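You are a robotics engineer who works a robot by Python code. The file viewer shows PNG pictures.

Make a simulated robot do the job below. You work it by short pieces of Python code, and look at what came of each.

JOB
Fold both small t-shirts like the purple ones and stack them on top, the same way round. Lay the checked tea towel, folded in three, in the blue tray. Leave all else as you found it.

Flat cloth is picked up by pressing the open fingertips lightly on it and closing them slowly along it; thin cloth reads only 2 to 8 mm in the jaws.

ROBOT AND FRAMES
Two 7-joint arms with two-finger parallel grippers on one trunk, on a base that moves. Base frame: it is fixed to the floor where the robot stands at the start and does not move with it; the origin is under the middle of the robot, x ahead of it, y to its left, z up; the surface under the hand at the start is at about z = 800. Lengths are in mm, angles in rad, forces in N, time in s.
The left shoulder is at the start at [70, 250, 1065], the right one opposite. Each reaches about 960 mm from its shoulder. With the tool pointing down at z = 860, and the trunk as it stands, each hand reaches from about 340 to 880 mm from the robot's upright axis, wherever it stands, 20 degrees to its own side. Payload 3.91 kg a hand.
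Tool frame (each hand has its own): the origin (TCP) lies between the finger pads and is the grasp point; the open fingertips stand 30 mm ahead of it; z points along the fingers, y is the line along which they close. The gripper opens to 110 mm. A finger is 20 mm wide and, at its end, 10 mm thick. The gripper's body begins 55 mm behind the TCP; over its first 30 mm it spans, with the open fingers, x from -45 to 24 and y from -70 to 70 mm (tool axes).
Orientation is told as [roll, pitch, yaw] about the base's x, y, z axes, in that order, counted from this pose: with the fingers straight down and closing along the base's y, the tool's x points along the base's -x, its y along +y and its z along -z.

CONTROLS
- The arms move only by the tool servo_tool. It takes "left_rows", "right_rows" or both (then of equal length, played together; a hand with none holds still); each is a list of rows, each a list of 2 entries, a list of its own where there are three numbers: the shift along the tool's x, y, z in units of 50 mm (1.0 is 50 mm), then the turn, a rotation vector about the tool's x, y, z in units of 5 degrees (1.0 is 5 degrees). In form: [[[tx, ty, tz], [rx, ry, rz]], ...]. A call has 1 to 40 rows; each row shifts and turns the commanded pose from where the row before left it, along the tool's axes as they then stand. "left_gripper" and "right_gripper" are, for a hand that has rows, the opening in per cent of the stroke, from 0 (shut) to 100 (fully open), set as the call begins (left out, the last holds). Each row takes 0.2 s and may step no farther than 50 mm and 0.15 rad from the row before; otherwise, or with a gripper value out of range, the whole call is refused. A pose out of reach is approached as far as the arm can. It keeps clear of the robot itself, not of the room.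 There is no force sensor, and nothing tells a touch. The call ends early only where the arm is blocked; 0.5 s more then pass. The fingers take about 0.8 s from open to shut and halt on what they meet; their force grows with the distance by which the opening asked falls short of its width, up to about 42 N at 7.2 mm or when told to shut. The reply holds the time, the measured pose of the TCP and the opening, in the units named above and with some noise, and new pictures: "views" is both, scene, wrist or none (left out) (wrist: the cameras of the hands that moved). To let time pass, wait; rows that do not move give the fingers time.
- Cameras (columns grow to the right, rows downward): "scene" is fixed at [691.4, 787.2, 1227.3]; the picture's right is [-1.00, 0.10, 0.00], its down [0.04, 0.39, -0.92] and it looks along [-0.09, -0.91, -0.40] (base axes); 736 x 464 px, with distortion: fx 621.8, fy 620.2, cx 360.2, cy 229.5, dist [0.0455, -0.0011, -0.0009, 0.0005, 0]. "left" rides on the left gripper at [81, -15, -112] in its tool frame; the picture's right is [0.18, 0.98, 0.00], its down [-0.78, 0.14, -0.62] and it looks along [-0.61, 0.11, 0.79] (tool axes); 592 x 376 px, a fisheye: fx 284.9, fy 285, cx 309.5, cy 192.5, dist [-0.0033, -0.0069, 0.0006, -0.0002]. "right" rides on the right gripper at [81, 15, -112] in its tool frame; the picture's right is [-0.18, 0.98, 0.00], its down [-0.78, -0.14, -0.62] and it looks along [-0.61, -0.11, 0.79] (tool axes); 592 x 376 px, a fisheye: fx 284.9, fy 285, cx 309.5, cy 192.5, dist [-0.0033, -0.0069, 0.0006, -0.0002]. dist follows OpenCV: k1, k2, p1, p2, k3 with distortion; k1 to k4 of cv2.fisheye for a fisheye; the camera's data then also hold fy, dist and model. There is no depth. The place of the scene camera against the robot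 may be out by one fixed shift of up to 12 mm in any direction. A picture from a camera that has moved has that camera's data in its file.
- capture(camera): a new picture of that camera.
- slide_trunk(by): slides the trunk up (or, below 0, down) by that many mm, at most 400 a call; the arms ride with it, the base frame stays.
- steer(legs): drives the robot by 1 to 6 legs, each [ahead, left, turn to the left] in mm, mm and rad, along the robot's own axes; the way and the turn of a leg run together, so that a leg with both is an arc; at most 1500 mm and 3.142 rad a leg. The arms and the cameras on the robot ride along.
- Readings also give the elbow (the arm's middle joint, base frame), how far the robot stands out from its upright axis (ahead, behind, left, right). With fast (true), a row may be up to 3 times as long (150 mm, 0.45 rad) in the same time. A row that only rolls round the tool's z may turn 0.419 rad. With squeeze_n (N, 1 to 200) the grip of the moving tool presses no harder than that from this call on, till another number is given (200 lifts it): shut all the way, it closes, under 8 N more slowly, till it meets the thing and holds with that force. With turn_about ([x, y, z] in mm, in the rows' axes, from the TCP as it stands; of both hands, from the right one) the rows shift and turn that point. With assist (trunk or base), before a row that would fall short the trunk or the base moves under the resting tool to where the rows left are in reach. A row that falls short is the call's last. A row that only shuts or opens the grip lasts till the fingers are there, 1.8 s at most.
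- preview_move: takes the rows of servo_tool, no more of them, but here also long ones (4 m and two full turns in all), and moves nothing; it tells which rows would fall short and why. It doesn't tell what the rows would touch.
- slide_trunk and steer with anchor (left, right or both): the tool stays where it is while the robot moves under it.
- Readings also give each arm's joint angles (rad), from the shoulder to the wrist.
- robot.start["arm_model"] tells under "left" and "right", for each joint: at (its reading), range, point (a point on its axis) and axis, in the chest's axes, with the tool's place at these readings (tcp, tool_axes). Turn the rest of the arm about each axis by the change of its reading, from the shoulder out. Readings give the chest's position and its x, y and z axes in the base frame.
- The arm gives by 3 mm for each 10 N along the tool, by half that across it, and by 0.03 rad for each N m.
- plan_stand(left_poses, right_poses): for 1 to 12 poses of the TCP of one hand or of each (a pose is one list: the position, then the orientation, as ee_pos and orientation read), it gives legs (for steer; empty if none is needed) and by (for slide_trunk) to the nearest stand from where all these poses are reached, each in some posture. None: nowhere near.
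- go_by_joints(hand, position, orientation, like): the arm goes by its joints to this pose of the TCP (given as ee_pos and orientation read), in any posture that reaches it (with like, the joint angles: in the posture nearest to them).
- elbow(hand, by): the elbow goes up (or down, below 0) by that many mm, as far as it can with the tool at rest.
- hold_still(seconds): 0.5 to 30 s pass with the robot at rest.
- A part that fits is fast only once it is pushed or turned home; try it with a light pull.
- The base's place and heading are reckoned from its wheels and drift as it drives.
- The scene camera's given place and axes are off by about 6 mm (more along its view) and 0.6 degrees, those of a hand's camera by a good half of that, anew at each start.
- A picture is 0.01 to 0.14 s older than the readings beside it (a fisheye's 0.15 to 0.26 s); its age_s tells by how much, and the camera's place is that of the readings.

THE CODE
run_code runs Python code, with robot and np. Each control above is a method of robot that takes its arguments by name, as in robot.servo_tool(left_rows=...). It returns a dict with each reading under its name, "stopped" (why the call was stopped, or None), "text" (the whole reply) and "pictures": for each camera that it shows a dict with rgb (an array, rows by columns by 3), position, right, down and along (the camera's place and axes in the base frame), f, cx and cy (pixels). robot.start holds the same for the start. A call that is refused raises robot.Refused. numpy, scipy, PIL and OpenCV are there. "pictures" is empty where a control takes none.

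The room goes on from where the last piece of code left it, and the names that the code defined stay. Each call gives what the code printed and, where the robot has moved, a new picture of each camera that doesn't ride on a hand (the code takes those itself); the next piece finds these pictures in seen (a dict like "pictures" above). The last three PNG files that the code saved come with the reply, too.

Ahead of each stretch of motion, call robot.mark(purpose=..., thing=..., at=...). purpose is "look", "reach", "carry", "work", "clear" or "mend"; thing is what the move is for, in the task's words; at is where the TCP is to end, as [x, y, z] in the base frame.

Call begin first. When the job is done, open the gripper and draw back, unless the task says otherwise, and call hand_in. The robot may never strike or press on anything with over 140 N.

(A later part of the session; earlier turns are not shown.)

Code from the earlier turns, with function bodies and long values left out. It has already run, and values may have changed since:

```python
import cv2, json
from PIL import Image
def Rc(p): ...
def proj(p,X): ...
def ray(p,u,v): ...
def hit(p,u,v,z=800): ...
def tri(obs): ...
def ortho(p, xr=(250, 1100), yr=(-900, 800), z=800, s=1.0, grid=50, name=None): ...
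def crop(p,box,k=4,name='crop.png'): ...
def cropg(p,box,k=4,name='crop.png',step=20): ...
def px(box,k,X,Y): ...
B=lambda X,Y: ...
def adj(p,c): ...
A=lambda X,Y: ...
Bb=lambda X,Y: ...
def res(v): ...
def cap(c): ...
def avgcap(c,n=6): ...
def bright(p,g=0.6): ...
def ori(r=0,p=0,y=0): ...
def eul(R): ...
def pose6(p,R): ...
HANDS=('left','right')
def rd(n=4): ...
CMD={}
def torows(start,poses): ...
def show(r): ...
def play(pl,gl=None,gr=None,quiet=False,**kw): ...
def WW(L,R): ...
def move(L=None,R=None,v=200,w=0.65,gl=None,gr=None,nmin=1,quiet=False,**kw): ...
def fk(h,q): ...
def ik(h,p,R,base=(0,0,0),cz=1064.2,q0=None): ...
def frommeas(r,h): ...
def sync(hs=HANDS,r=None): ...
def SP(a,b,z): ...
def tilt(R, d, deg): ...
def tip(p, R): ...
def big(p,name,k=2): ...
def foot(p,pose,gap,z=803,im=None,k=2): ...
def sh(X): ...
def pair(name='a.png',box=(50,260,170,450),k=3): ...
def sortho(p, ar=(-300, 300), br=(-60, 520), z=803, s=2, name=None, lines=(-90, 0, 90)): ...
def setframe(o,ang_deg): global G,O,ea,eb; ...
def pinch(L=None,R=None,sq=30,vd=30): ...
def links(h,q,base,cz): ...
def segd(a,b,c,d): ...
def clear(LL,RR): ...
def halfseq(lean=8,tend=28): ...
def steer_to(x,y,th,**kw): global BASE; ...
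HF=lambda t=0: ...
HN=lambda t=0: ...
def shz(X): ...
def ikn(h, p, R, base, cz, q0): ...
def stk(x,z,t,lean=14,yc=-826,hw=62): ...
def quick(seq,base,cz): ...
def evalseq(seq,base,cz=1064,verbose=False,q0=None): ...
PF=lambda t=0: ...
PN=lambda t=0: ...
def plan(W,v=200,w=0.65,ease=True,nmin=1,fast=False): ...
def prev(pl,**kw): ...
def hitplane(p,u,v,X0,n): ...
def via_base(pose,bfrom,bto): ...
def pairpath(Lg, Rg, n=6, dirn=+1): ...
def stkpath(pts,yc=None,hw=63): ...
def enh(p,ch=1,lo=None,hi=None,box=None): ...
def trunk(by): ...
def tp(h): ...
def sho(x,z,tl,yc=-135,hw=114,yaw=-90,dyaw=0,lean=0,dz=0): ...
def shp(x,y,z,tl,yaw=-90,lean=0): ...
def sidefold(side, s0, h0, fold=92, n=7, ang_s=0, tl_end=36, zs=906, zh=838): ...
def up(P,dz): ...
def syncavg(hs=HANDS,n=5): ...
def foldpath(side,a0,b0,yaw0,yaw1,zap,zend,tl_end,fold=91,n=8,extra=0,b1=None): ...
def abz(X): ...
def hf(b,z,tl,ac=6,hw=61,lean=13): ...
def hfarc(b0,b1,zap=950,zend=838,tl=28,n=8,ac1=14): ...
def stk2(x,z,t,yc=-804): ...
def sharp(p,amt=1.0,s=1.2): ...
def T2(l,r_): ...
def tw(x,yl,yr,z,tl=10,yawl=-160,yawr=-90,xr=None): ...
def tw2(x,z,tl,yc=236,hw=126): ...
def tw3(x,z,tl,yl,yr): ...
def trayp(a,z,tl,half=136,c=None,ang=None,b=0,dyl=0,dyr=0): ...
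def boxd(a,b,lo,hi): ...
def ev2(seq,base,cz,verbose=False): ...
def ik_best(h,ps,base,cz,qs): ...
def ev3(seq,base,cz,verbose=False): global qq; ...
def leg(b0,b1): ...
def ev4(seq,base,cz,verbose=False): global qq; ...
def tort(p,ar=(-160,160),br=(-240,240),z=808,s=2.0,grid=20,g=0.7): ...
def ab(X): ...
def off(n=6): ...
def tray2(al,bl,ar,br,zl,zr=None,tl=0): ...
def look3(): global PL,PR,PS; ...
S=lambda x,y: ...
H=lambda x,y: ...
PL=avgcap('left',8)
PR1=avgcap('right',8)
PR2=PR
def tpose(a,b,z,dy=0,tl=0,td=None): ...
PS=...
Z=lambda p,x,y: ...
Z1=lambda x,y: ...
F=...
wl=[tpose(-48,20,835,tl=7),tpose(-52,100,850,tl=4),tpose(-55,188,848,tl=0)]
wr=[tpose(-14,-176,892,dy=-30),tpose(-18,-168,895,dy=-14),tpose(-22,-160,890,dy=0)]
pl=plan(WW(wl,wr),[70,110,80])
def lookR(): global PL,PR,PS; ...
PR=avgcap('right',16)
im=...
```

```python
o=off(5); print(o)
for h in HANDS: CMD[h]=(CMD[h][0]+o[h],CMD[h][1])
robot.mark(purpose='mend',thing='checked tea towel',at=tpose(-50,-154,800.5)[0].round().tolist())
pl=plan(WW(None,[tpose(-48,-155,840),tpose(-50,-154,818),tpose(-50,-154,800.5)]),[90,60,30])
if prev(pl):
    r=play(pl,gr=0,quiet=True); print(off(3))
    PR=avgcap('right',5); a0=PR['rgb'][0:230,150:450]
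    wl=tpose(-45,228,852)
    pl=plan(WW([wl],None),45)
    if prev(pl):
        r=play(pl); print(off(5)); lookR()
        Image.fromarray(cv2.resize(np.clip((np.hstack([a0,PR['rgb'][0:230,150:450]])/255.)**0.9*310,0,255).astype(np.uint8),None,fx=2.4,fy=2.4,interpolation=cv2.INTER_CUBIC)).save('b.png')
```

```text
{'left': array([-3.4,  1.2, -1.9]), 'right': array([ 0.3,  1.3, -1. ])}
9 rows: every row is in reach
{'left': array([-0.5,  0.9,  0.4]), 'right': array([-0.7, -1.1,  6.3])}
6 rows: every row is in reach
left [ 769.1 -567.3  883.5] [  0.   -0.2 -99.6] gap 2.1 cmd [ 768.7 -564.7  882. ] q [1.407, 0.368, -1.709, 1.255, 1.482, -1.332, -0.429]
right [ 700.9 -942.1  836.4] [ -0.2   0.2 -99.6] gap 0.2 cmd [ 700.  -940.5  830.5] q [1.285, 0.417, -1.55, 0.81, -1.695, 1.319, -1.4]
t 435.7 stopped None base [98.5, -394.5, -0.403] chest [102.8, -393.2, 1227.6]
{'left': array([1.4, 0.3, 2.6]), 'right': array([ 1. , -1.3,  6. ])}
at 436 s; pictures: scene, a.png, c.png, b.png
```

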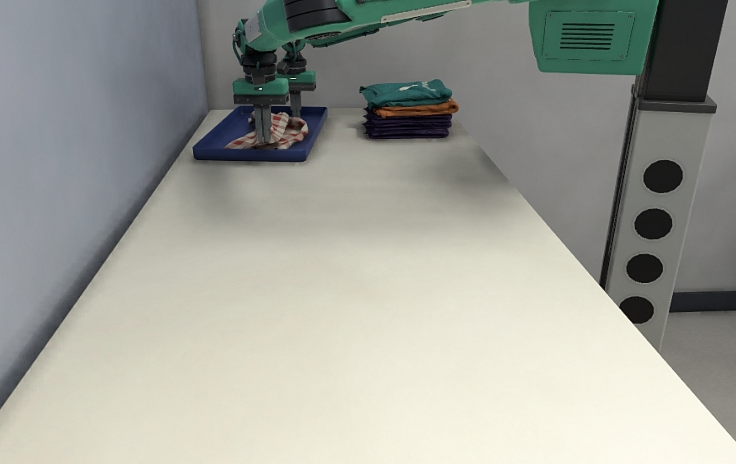

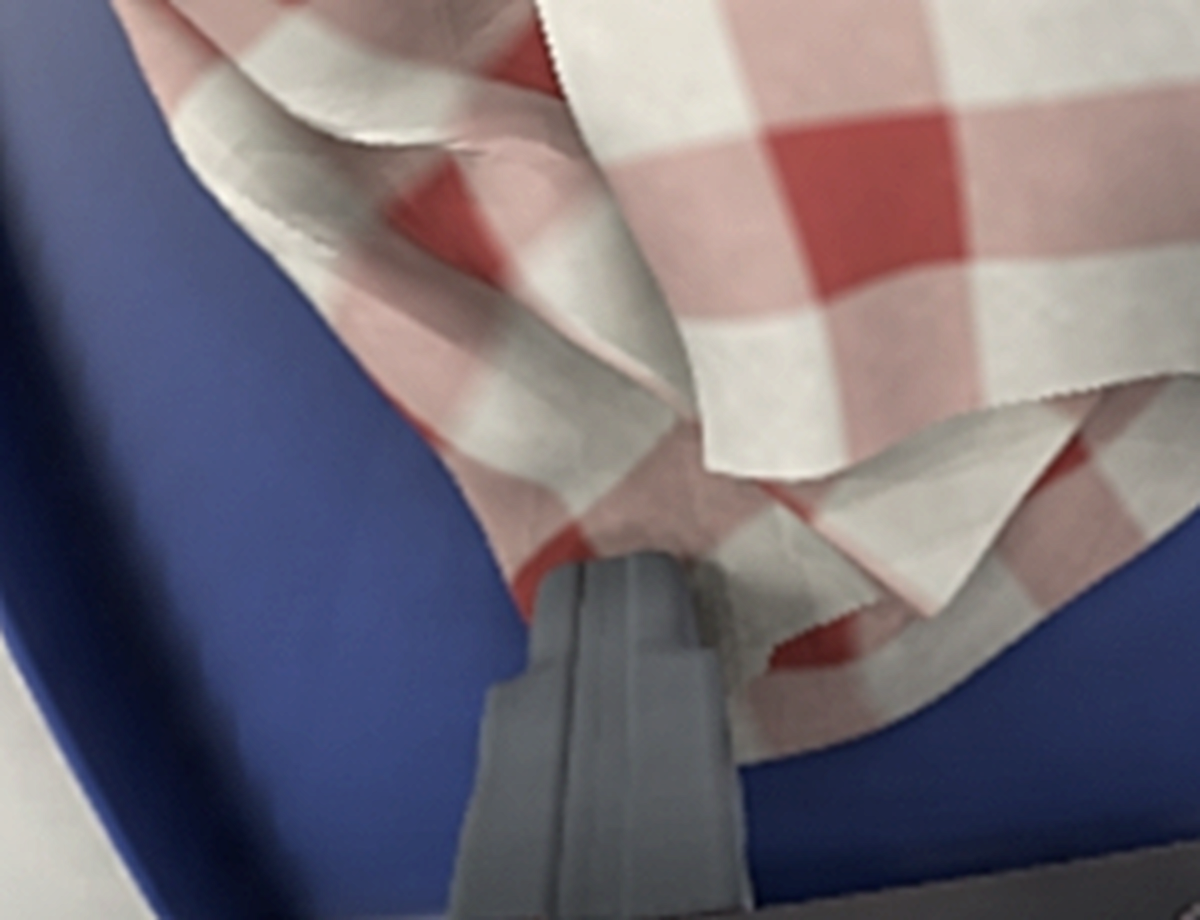

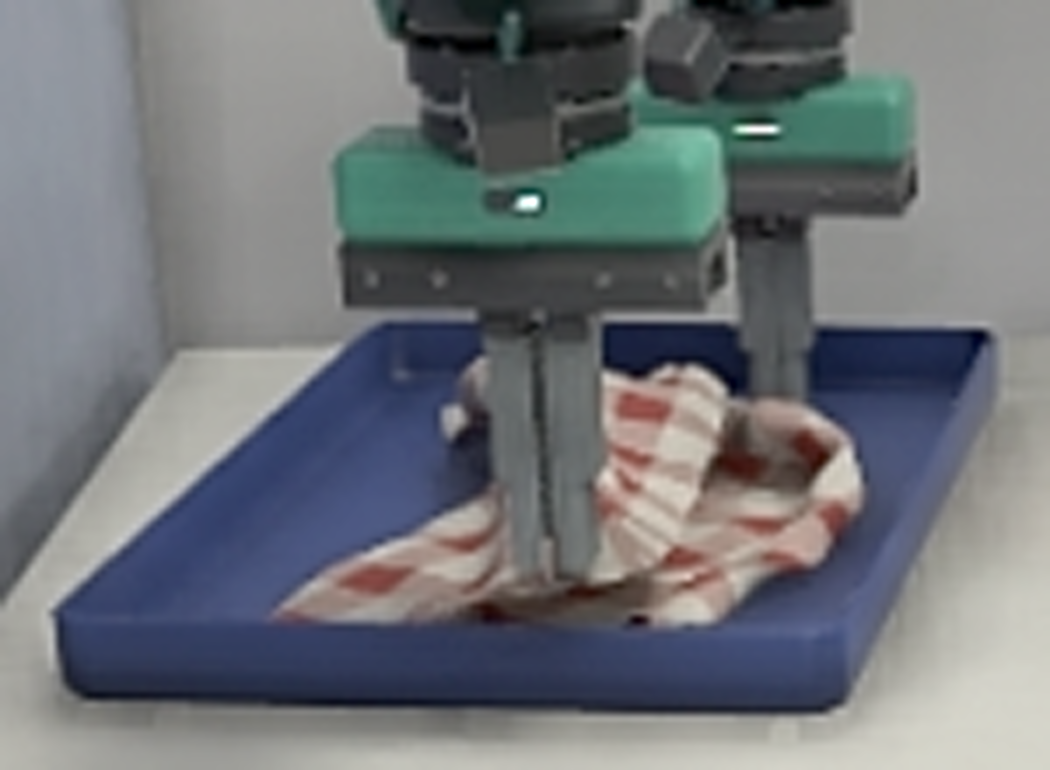

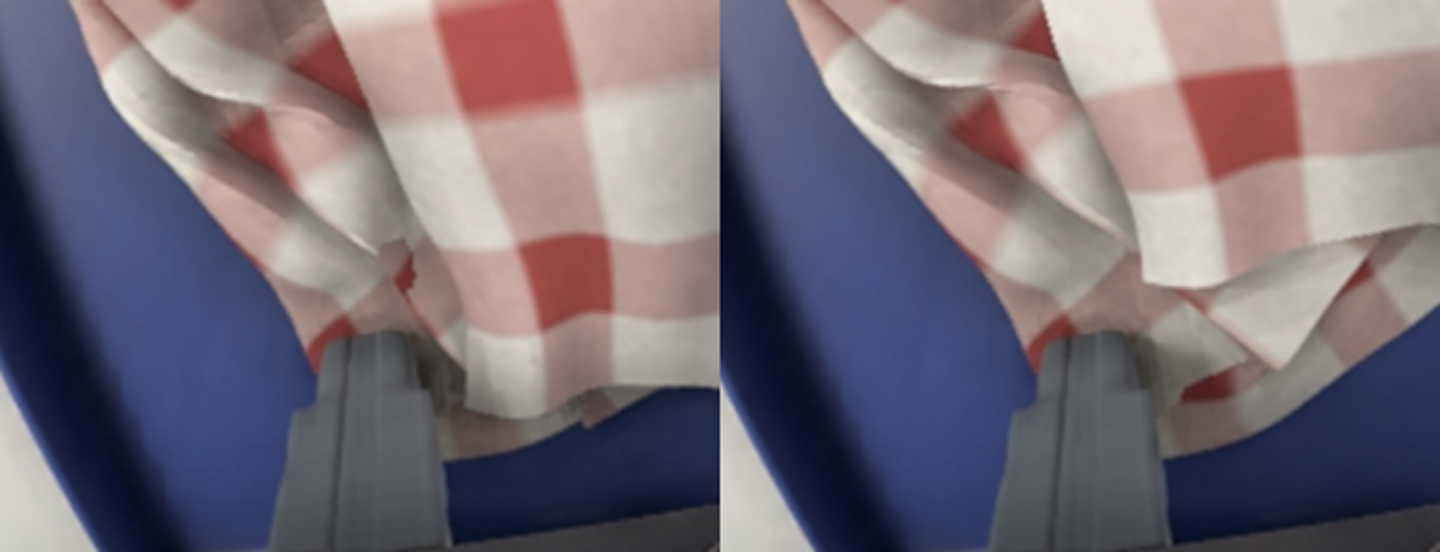

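```python
a0=PR['rgb'][0:230,150:450]
wl=tpose(-42,262,862)
robot.mark(purpose='mend',thing='checked tea towel',at=wl[0].round().tolist())
pl=plan(WW([wl],None),45)
if prev(pl):
    r=play(pl); print(off(5)); lookR()
    Image.fromarray(cv2.resize(np.clip((np.hstack([a0,PR['rgb'][0:230,150:450]])/255.)**0.9*310,0,255).astype(np.uint8),None,fx=2.4,fy=2.4,interpolation=cv2.INTER_CUBIC)).save('b.png')
```

```text
5 rows: every row is in reach
left [ 778.4 -531.9  892.6] [  0.   -0.2 -99.7] gap 2.1 cmd [ 777.3 -531.7  892. ] q [1.433, 0.449, -1.723, 1.323, 1.499, -1.33, -0.445]
right [ 701.1 -941.8  836.3] [  0.1   0.2 -99.5] gap 0.2 cmd [ 700.  -940.5  830.5] q [1.286, 0.421, -1.55, 0.819, -1.698, 1.318, -1.395]
t 437.4 stopped None base [98.4, -394.5, -0.403] chest [102.1, -395.1, 1226.6]
{'left': array([0.3, 0.2, 0.4]), 'right': array([ 0.7, -0.3,  5.9])}
at 437 s; pictures: scene, a.png, c.png, b.png
```

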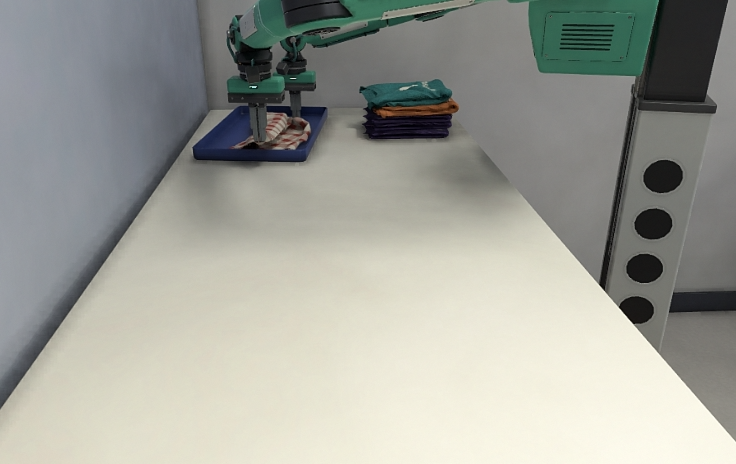

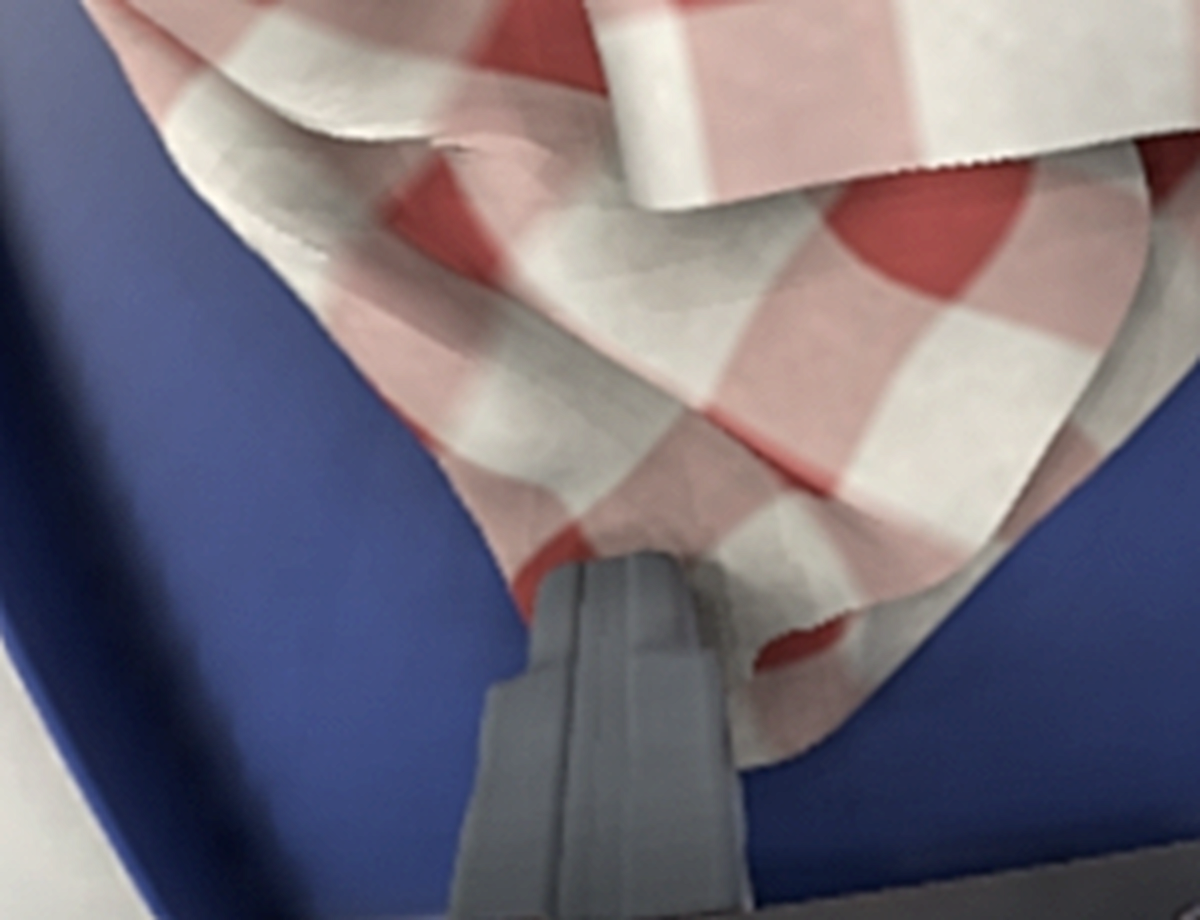

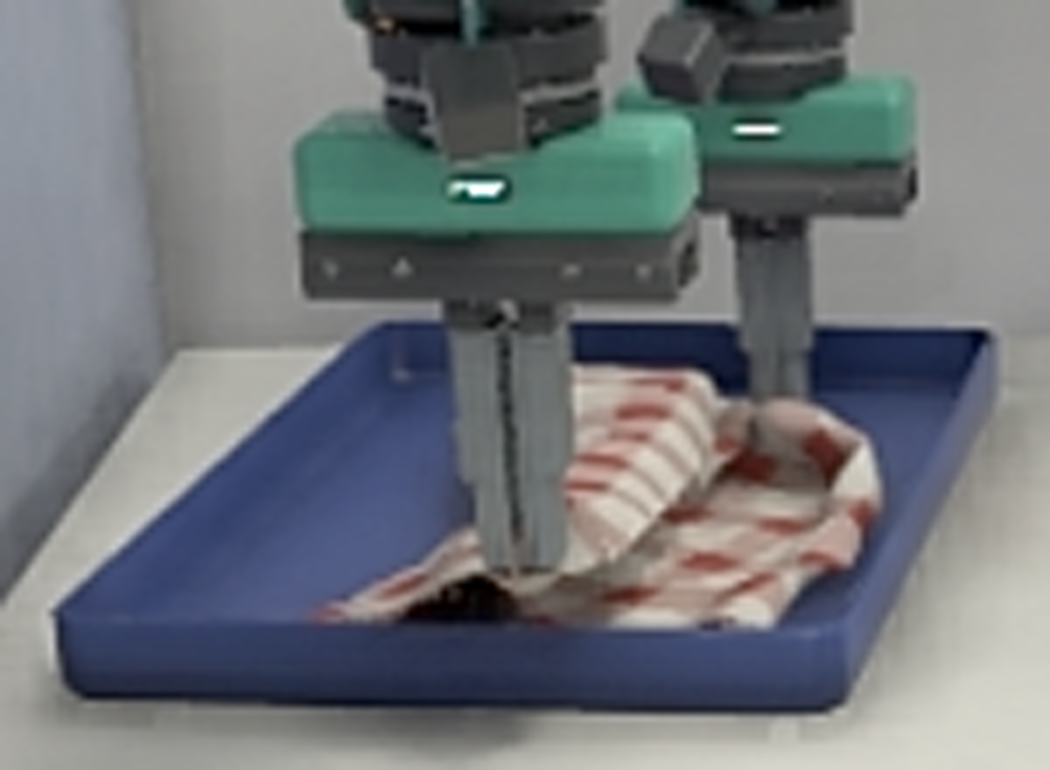

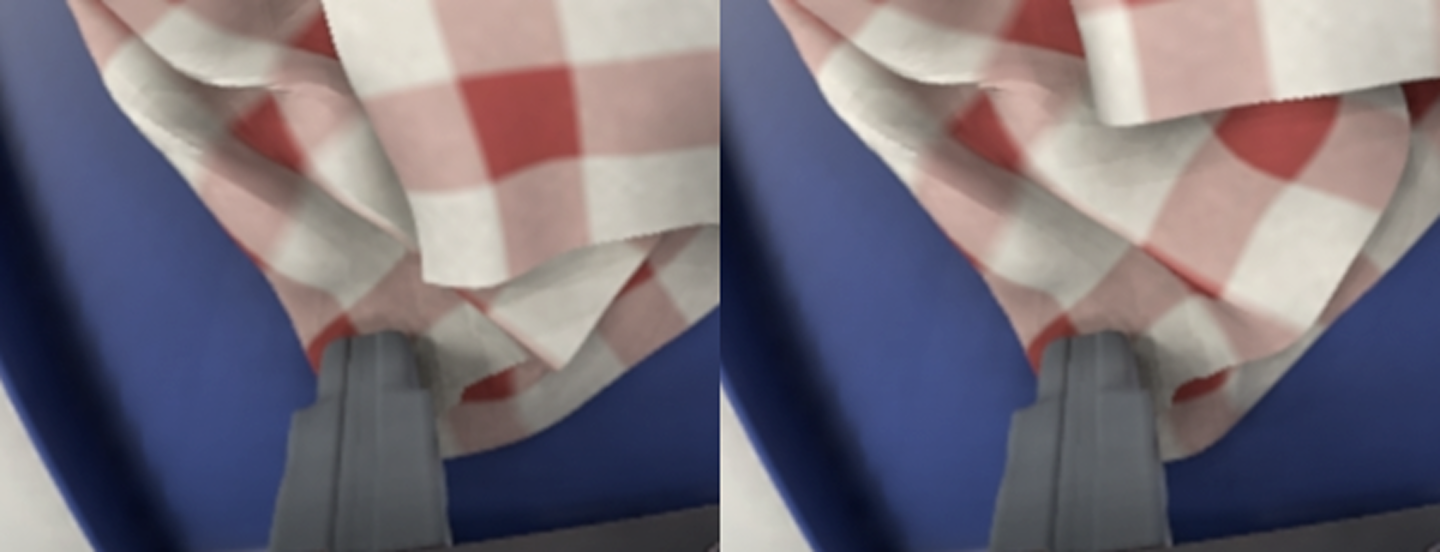

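```python
a0=PR['rgb'][0:230,150:450]
wl=tpose(-38,303,885)
robot.mark(purpose='mend',thing='checked tea towel',at=wl[0].round().tolist())
pl=plan(WW([wl],None),40)
if prev(pl):
    r=play(pl); print(off(6)); lookR()
    Image.fromarray(cv2.resize(np.clip((np.hstack([a0,PR['rgb'][0:230,150:450]])/255.)**0.9*310,0,255).astype(np.uint8),None,fx=2.4,fy=2.4,interpolation=cv2.INTER_CUBIC)).save('b.png')
    Image.fromarray(cv2.resize(np.clip((PL['rgb']/255.)**0.7*280,0,255).astype(np.uint8),None,fx=2,fy=2,interpolation=cv2.INTER_CUBIC)).save('a.png')
```

```text
7 rows: every row is in reach
left [ 789.7 -494.1  916.6] [  0.1  -0.4 -99.7] gap 2.1 cmd [ 788.1 -491.9  915. ] q [1.457, 0.543, -1.702, 1.391, 1.506, -1.358, -0.476]
right [ 700.9 -940.4  835.7] [  0.2   0.3 -99.4] gap 0.2 cmd [ 700.  -940.5  830.5] q [1.285, 0.422, -1.55, 0.824, -1.696, 1.316, -1.395]
t 439.3 stopped None base [98.4, -394.5, -0.403] chest [102.3, -395.0, 1226.6]
{'left': array([ 1. , -1.7,  1.1]), 'right': array([0.1, 0.4, 7. ])}
at 439 s; pictures: scene, c.png, b.png, a.png
```

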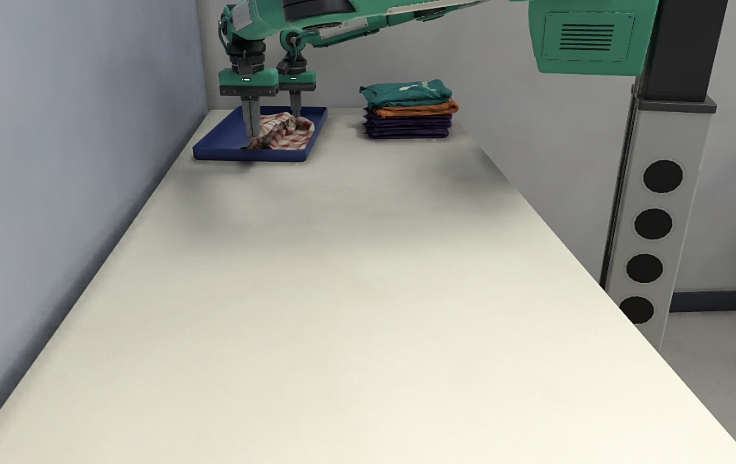

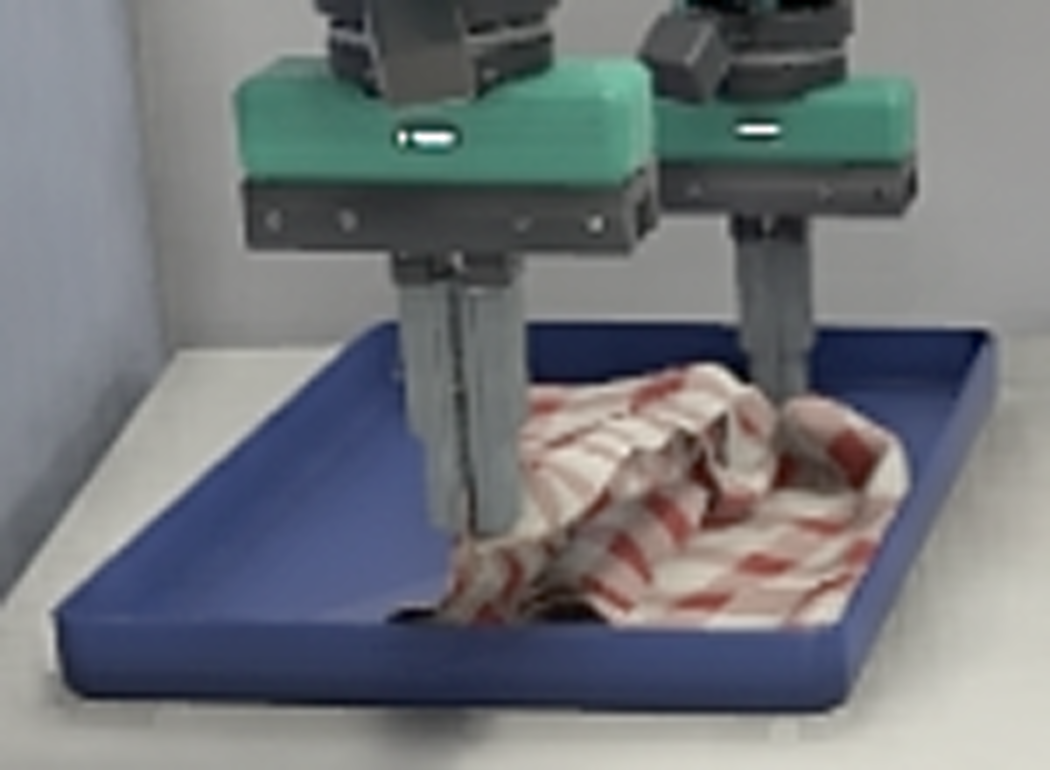

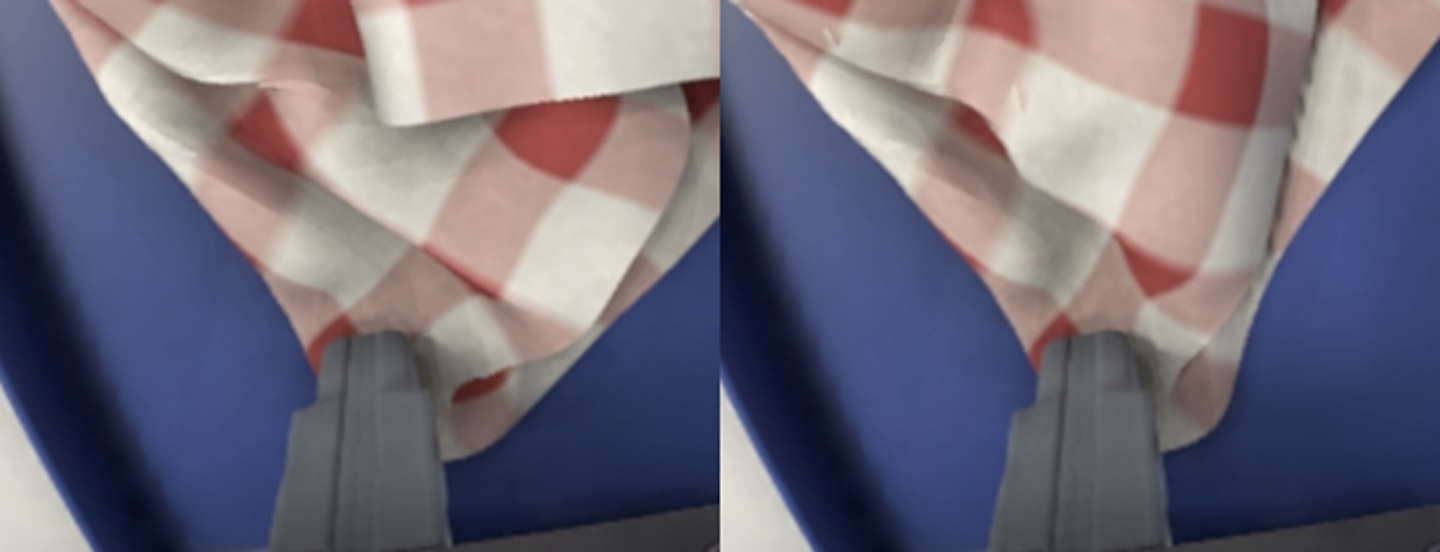

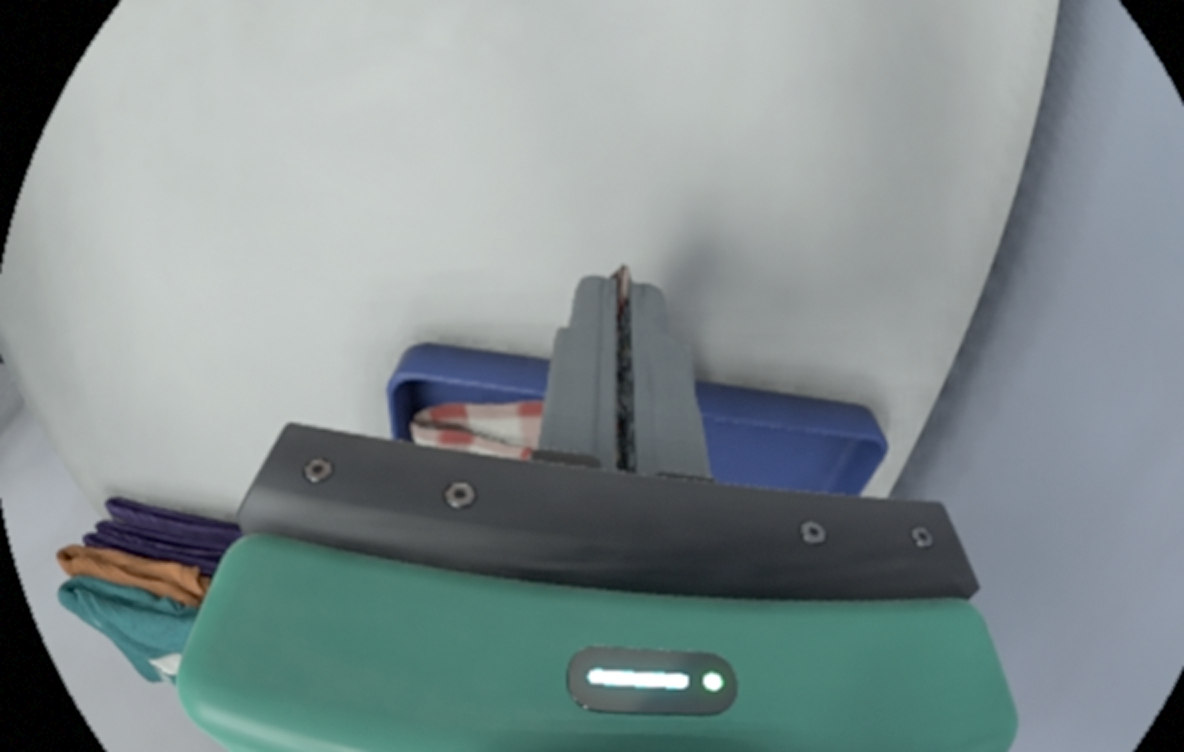

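```python
a0=PR['rgb'][0:230,150:450]
wl=tpose(-37,321,890)
robot.mark(purpose='mend',thing='checked tea towel',at=wl[0].round().tolist())
pl=plan(WW([wl],None),22)
if prev(pl):
    r=play(pl); print(off(6)); lookR()
    Image.fromarray(cv2.resize(np.clip((np.hstack([a0,PR['rgb'][0:230,150:450]])/255.)**0.9*310,0,255).astype(np.uint8),None,fx=2.4,fy=2.4,interpolation=cv2.INTER_CUBIC)).save('b.png')
    Image.fromarray(cv2.resize(np.clip((PL['rgb']/255.)**0.7*280,0,255).astype(np.uint8),None,fx=2,fy=2,interpolation=cv2.INTER_CUBIC)).save('a.png')
```

```text
6 rows: every row is in reach
left [ 793.  -478.1  919.1] [  0.   -0.7 -99.8] gap 2.1 cmd [ 792.1 -474.3  920. ] q [1.47, 0.579, -1.714, 1.414, 1.52, -1.351, -0.492]
right [ 701.1 -940.2  837.3] [  0.2   0.3 -99.4] gap 0.2 cmd [ 700.  -940.5  830.5] q [1.283, 0.421, -1.548, 0.822, -1.695, 1.314, -1.396]
t 440.8 stopped None base [98.4, -394.5, -0.403] chest [103.4, -394.5, 1228.5]
{'left': array([ 0.8, -2.5,  0.5]), 'right': array([0.2, 0.2, 6.6])}
at 441 s; pictures: scene, c.png, b.png, a.png
```

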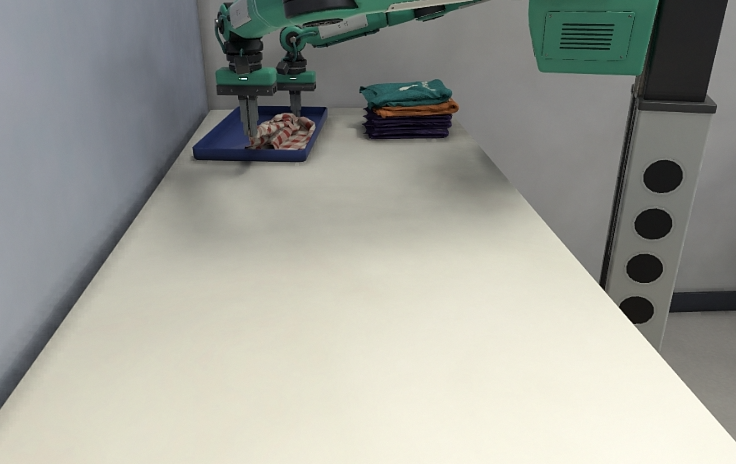

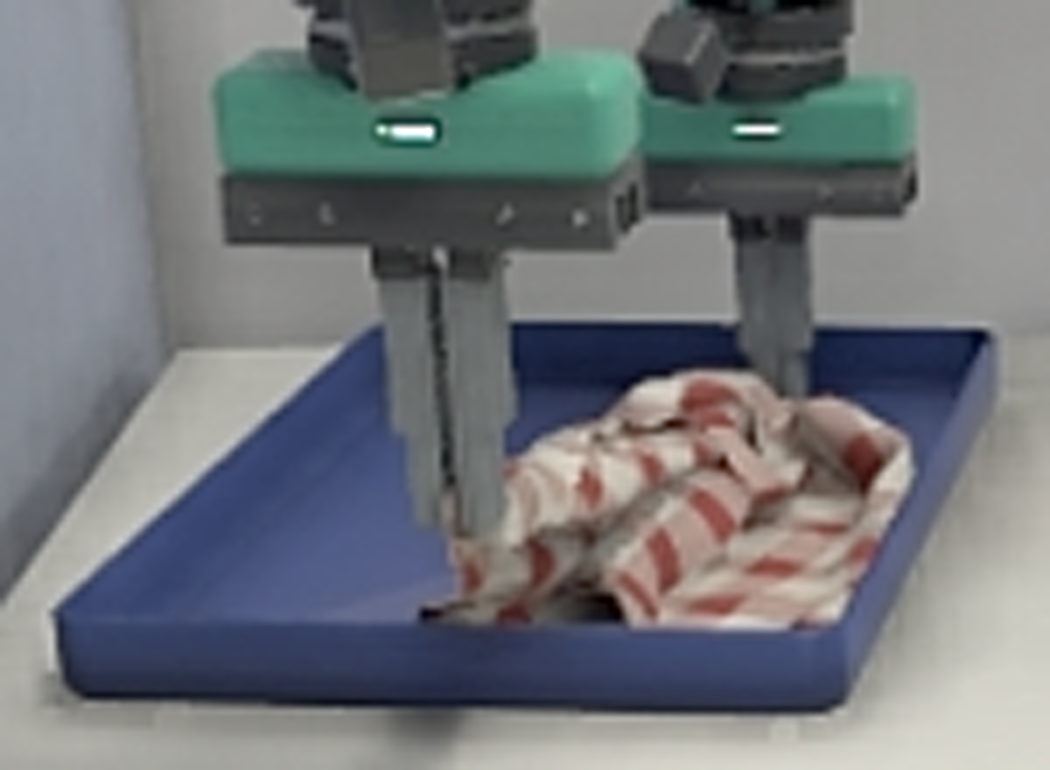

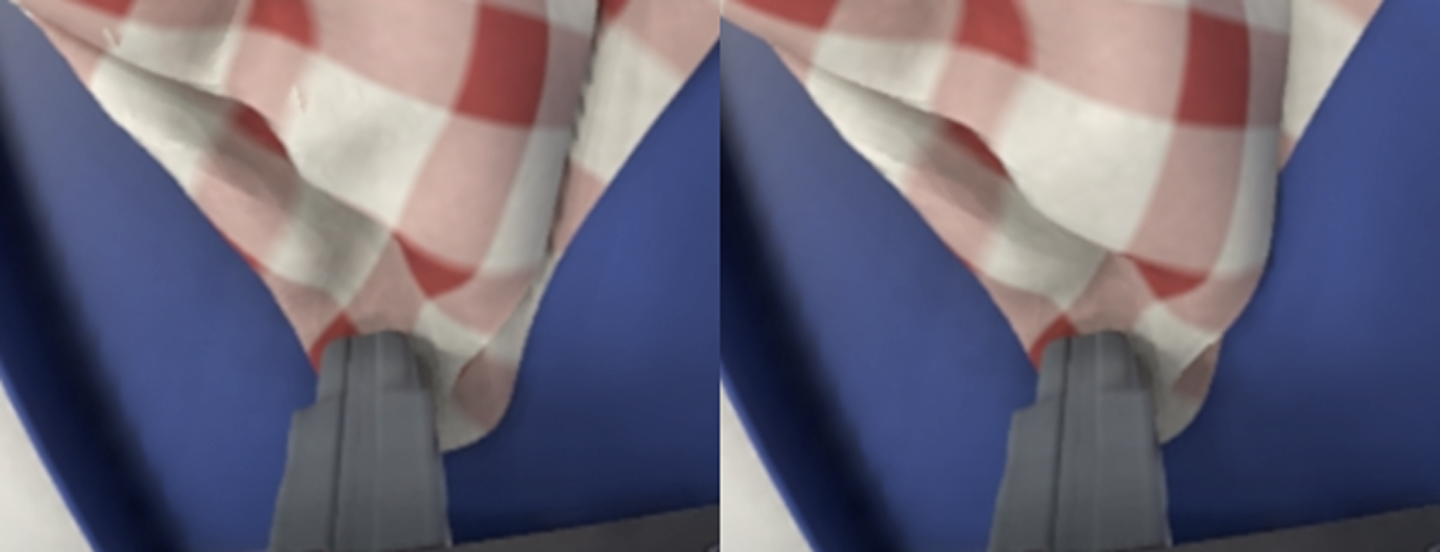

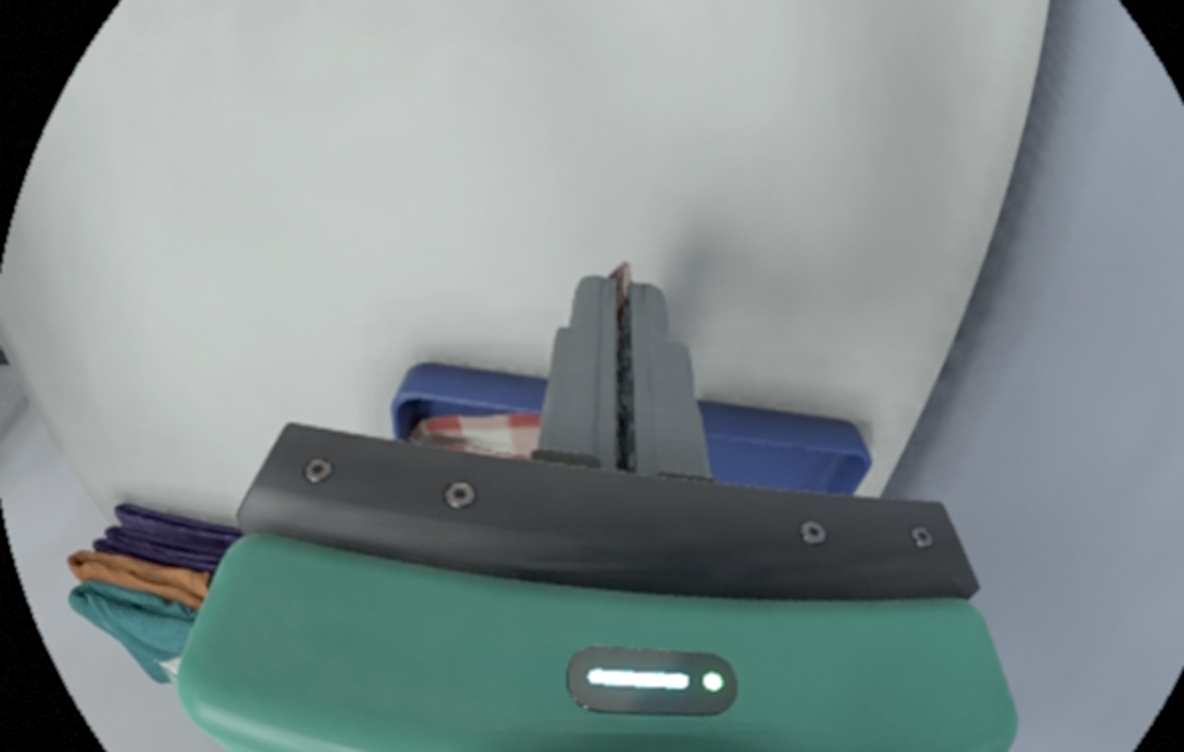

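```python
robot.mark(purpose='mend',thing='checked tea towel',at=tpose(-20,-70,905)[0].round().tolist())
wl=[tpose(-39,285,882),tpose(-40,276,880),tpose(-40,274,880),tpose(-40,274,880)]
wr=[tpose(-50,-154,801),tpose(-49,-152,840),tpose(-35,-120,890),tpose(-20,-70,905)]
pl=plan(WW(wl,wr),[70,90,120,110])
if prev(pl):
    N=len(pl['left']); r=play({h:pl[h][:5] for h in pl},quiet=True); r=play({h:pl[h][5:] for h in pl},gr=54); print(off(4)); lookR()
    Image.fromarray(np.hstack([tort(PL,ar=(-140,140),br=(20,230),z=812,s=2.8),tort(PR,ar=(-140,140),br=(-230,50),z=812,s=2.8)])).save('b.png')
```

```text
11 rows: every row is in reach
left [ 782.5 -521.5  910. ] [  0.1  -0.3 -99.7] gap 2.1 cmd [ 781.3 -520.2  910. ] q [1.449, 0.483, -1.705, 1.356, 1.503, -1.356, -0.449]
right [ 745.3 -861.1  938. ] [ -0.2   0.2 -99.6] gap 54.0 cmd [ 743.6 -862.7  935. ] q [1.419, 0.323, -1.531, 0.881, -1.674, 1.47, -1.244]
t 444.1 stopped None base [98.4, -394.5, -0.403] chest [103.5, -395.2, 1227.1]
{'left': array([ 0.6, -0.1,  1. ]), 'right': array([1.9, 0.6, 3. ])}
at 444 s; pictures: scene, a.png, c.png, b.png
```

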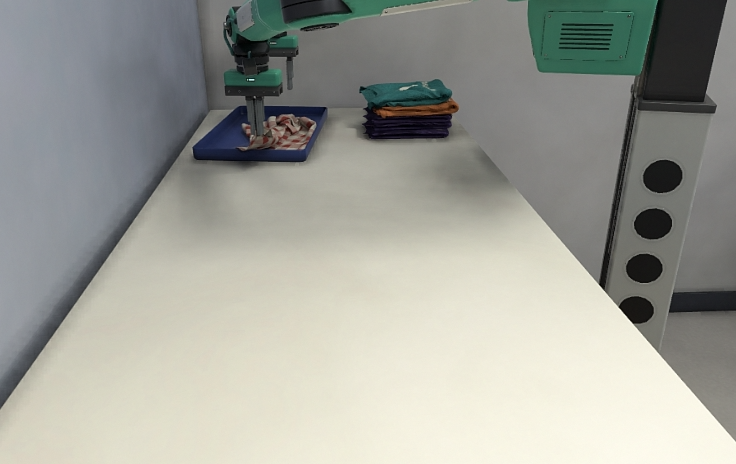

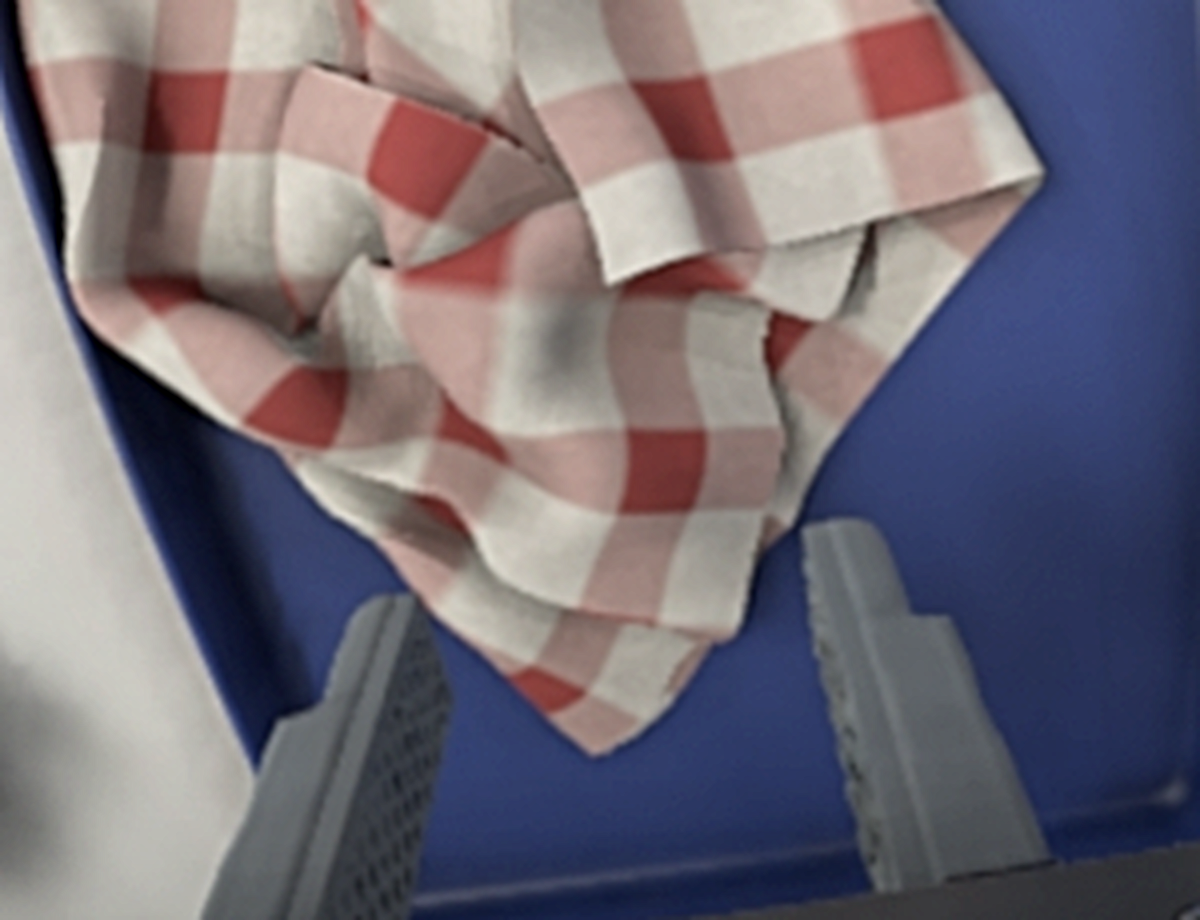

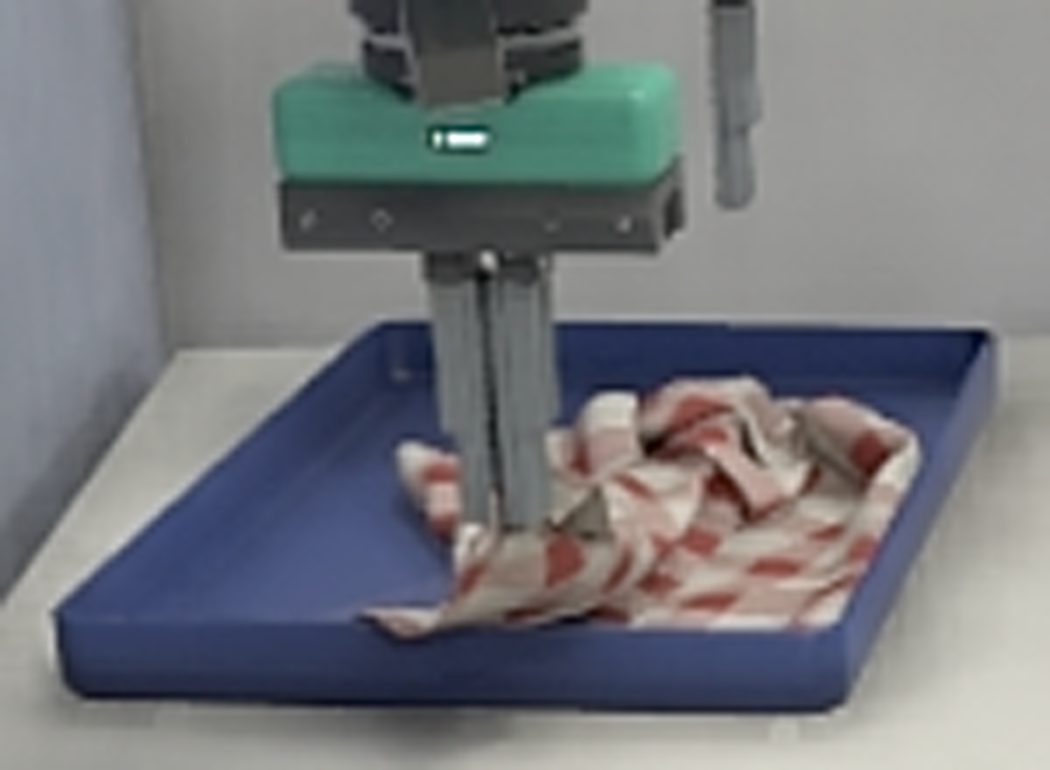

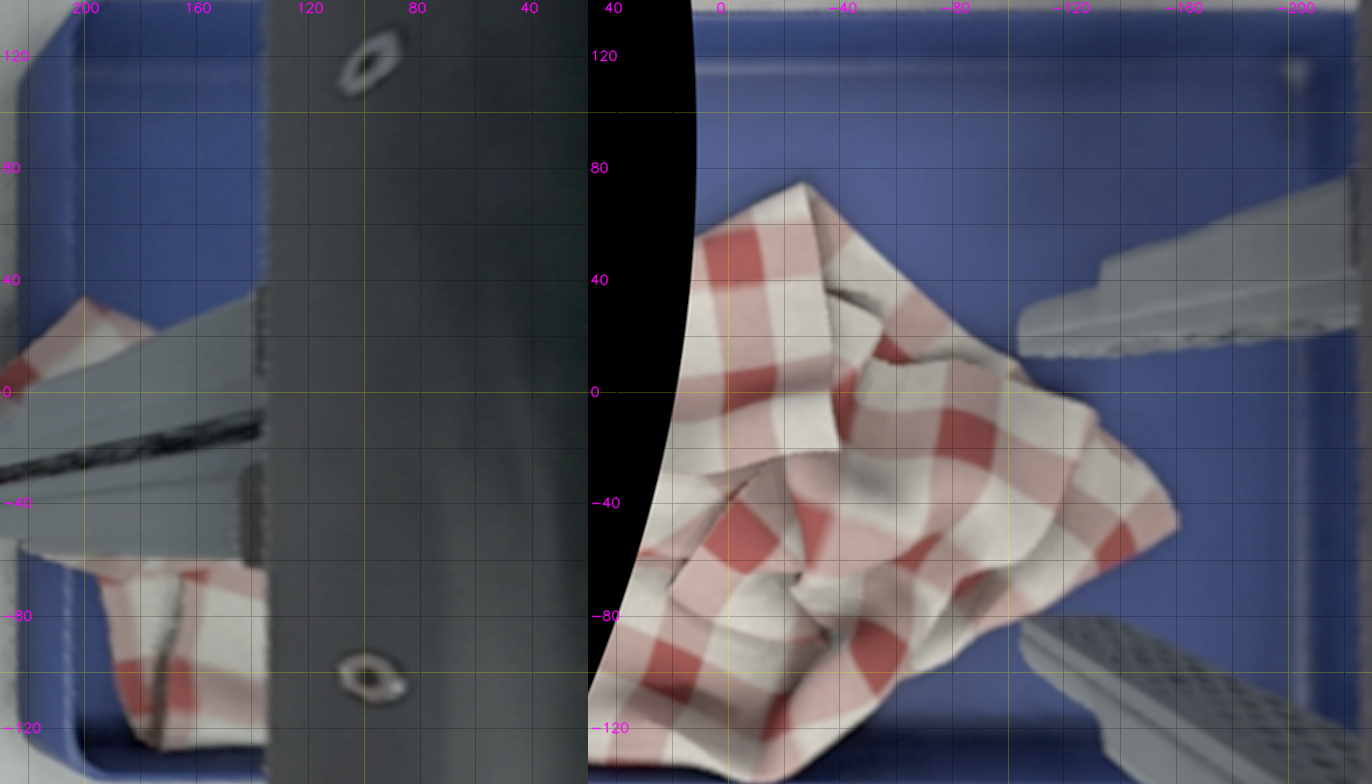

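```python
o=off(6); print(o)
for h in HANDS: CMD[h]=(CMD[h][0]+o[h],CMD[h][1])
robot.mark(purpose='mend',thing='checked tea towel',at=tpose(4,-1,809)[0].round().tolist())
pl=plan(WW(None,[tpose(2,-8,868),tpose(4,-1,845)]),[100,60])
if prev(pl):
    r=play(pl,gr=41); PR=avgcap('right',6)
    im=foot(PR,tpose(4,-1,809),41,z=815,k=4); im=np.clip((im[0:920,600:1800]/255.)**0.9*310,0,255).astype(np.uint8); Image.fromarray(im).save('a.png')
    Image.fromarray(tort(PR,ar=(-80,90),br=(-100,70),z=815,s=5,grid=10)).save('b.png')
```

```text
{'left': array([ 0.6, -0.1,  1. ]), 'right': array([1.9, 0.6, 3. ])}
7 rows: every row is in reach
left [ 782.7 -521.1  909.7] [  0.1  -0.3 -99.7] gap 2.1 cmd [ 781.9 -520.3  911. ] q [1.449, 0.482, -1.705, 1.356, 1.501, -1.356, -0.449]
right [ 777.4 -800.3  872.4] [ -0.3   0.2 -99.5] gap 40.6 cmd [ 778.8 -798.7  875. ] q [1.342, 0.126, -1.553, 0.66, -1.698, 1.382, -1.262]
t 446.2 stopped None base [98.4, -394.5, -0.403] chest [104.1, -394.3, 1227.6]
at 446 s; pictures: scene, a.png, b.png
```

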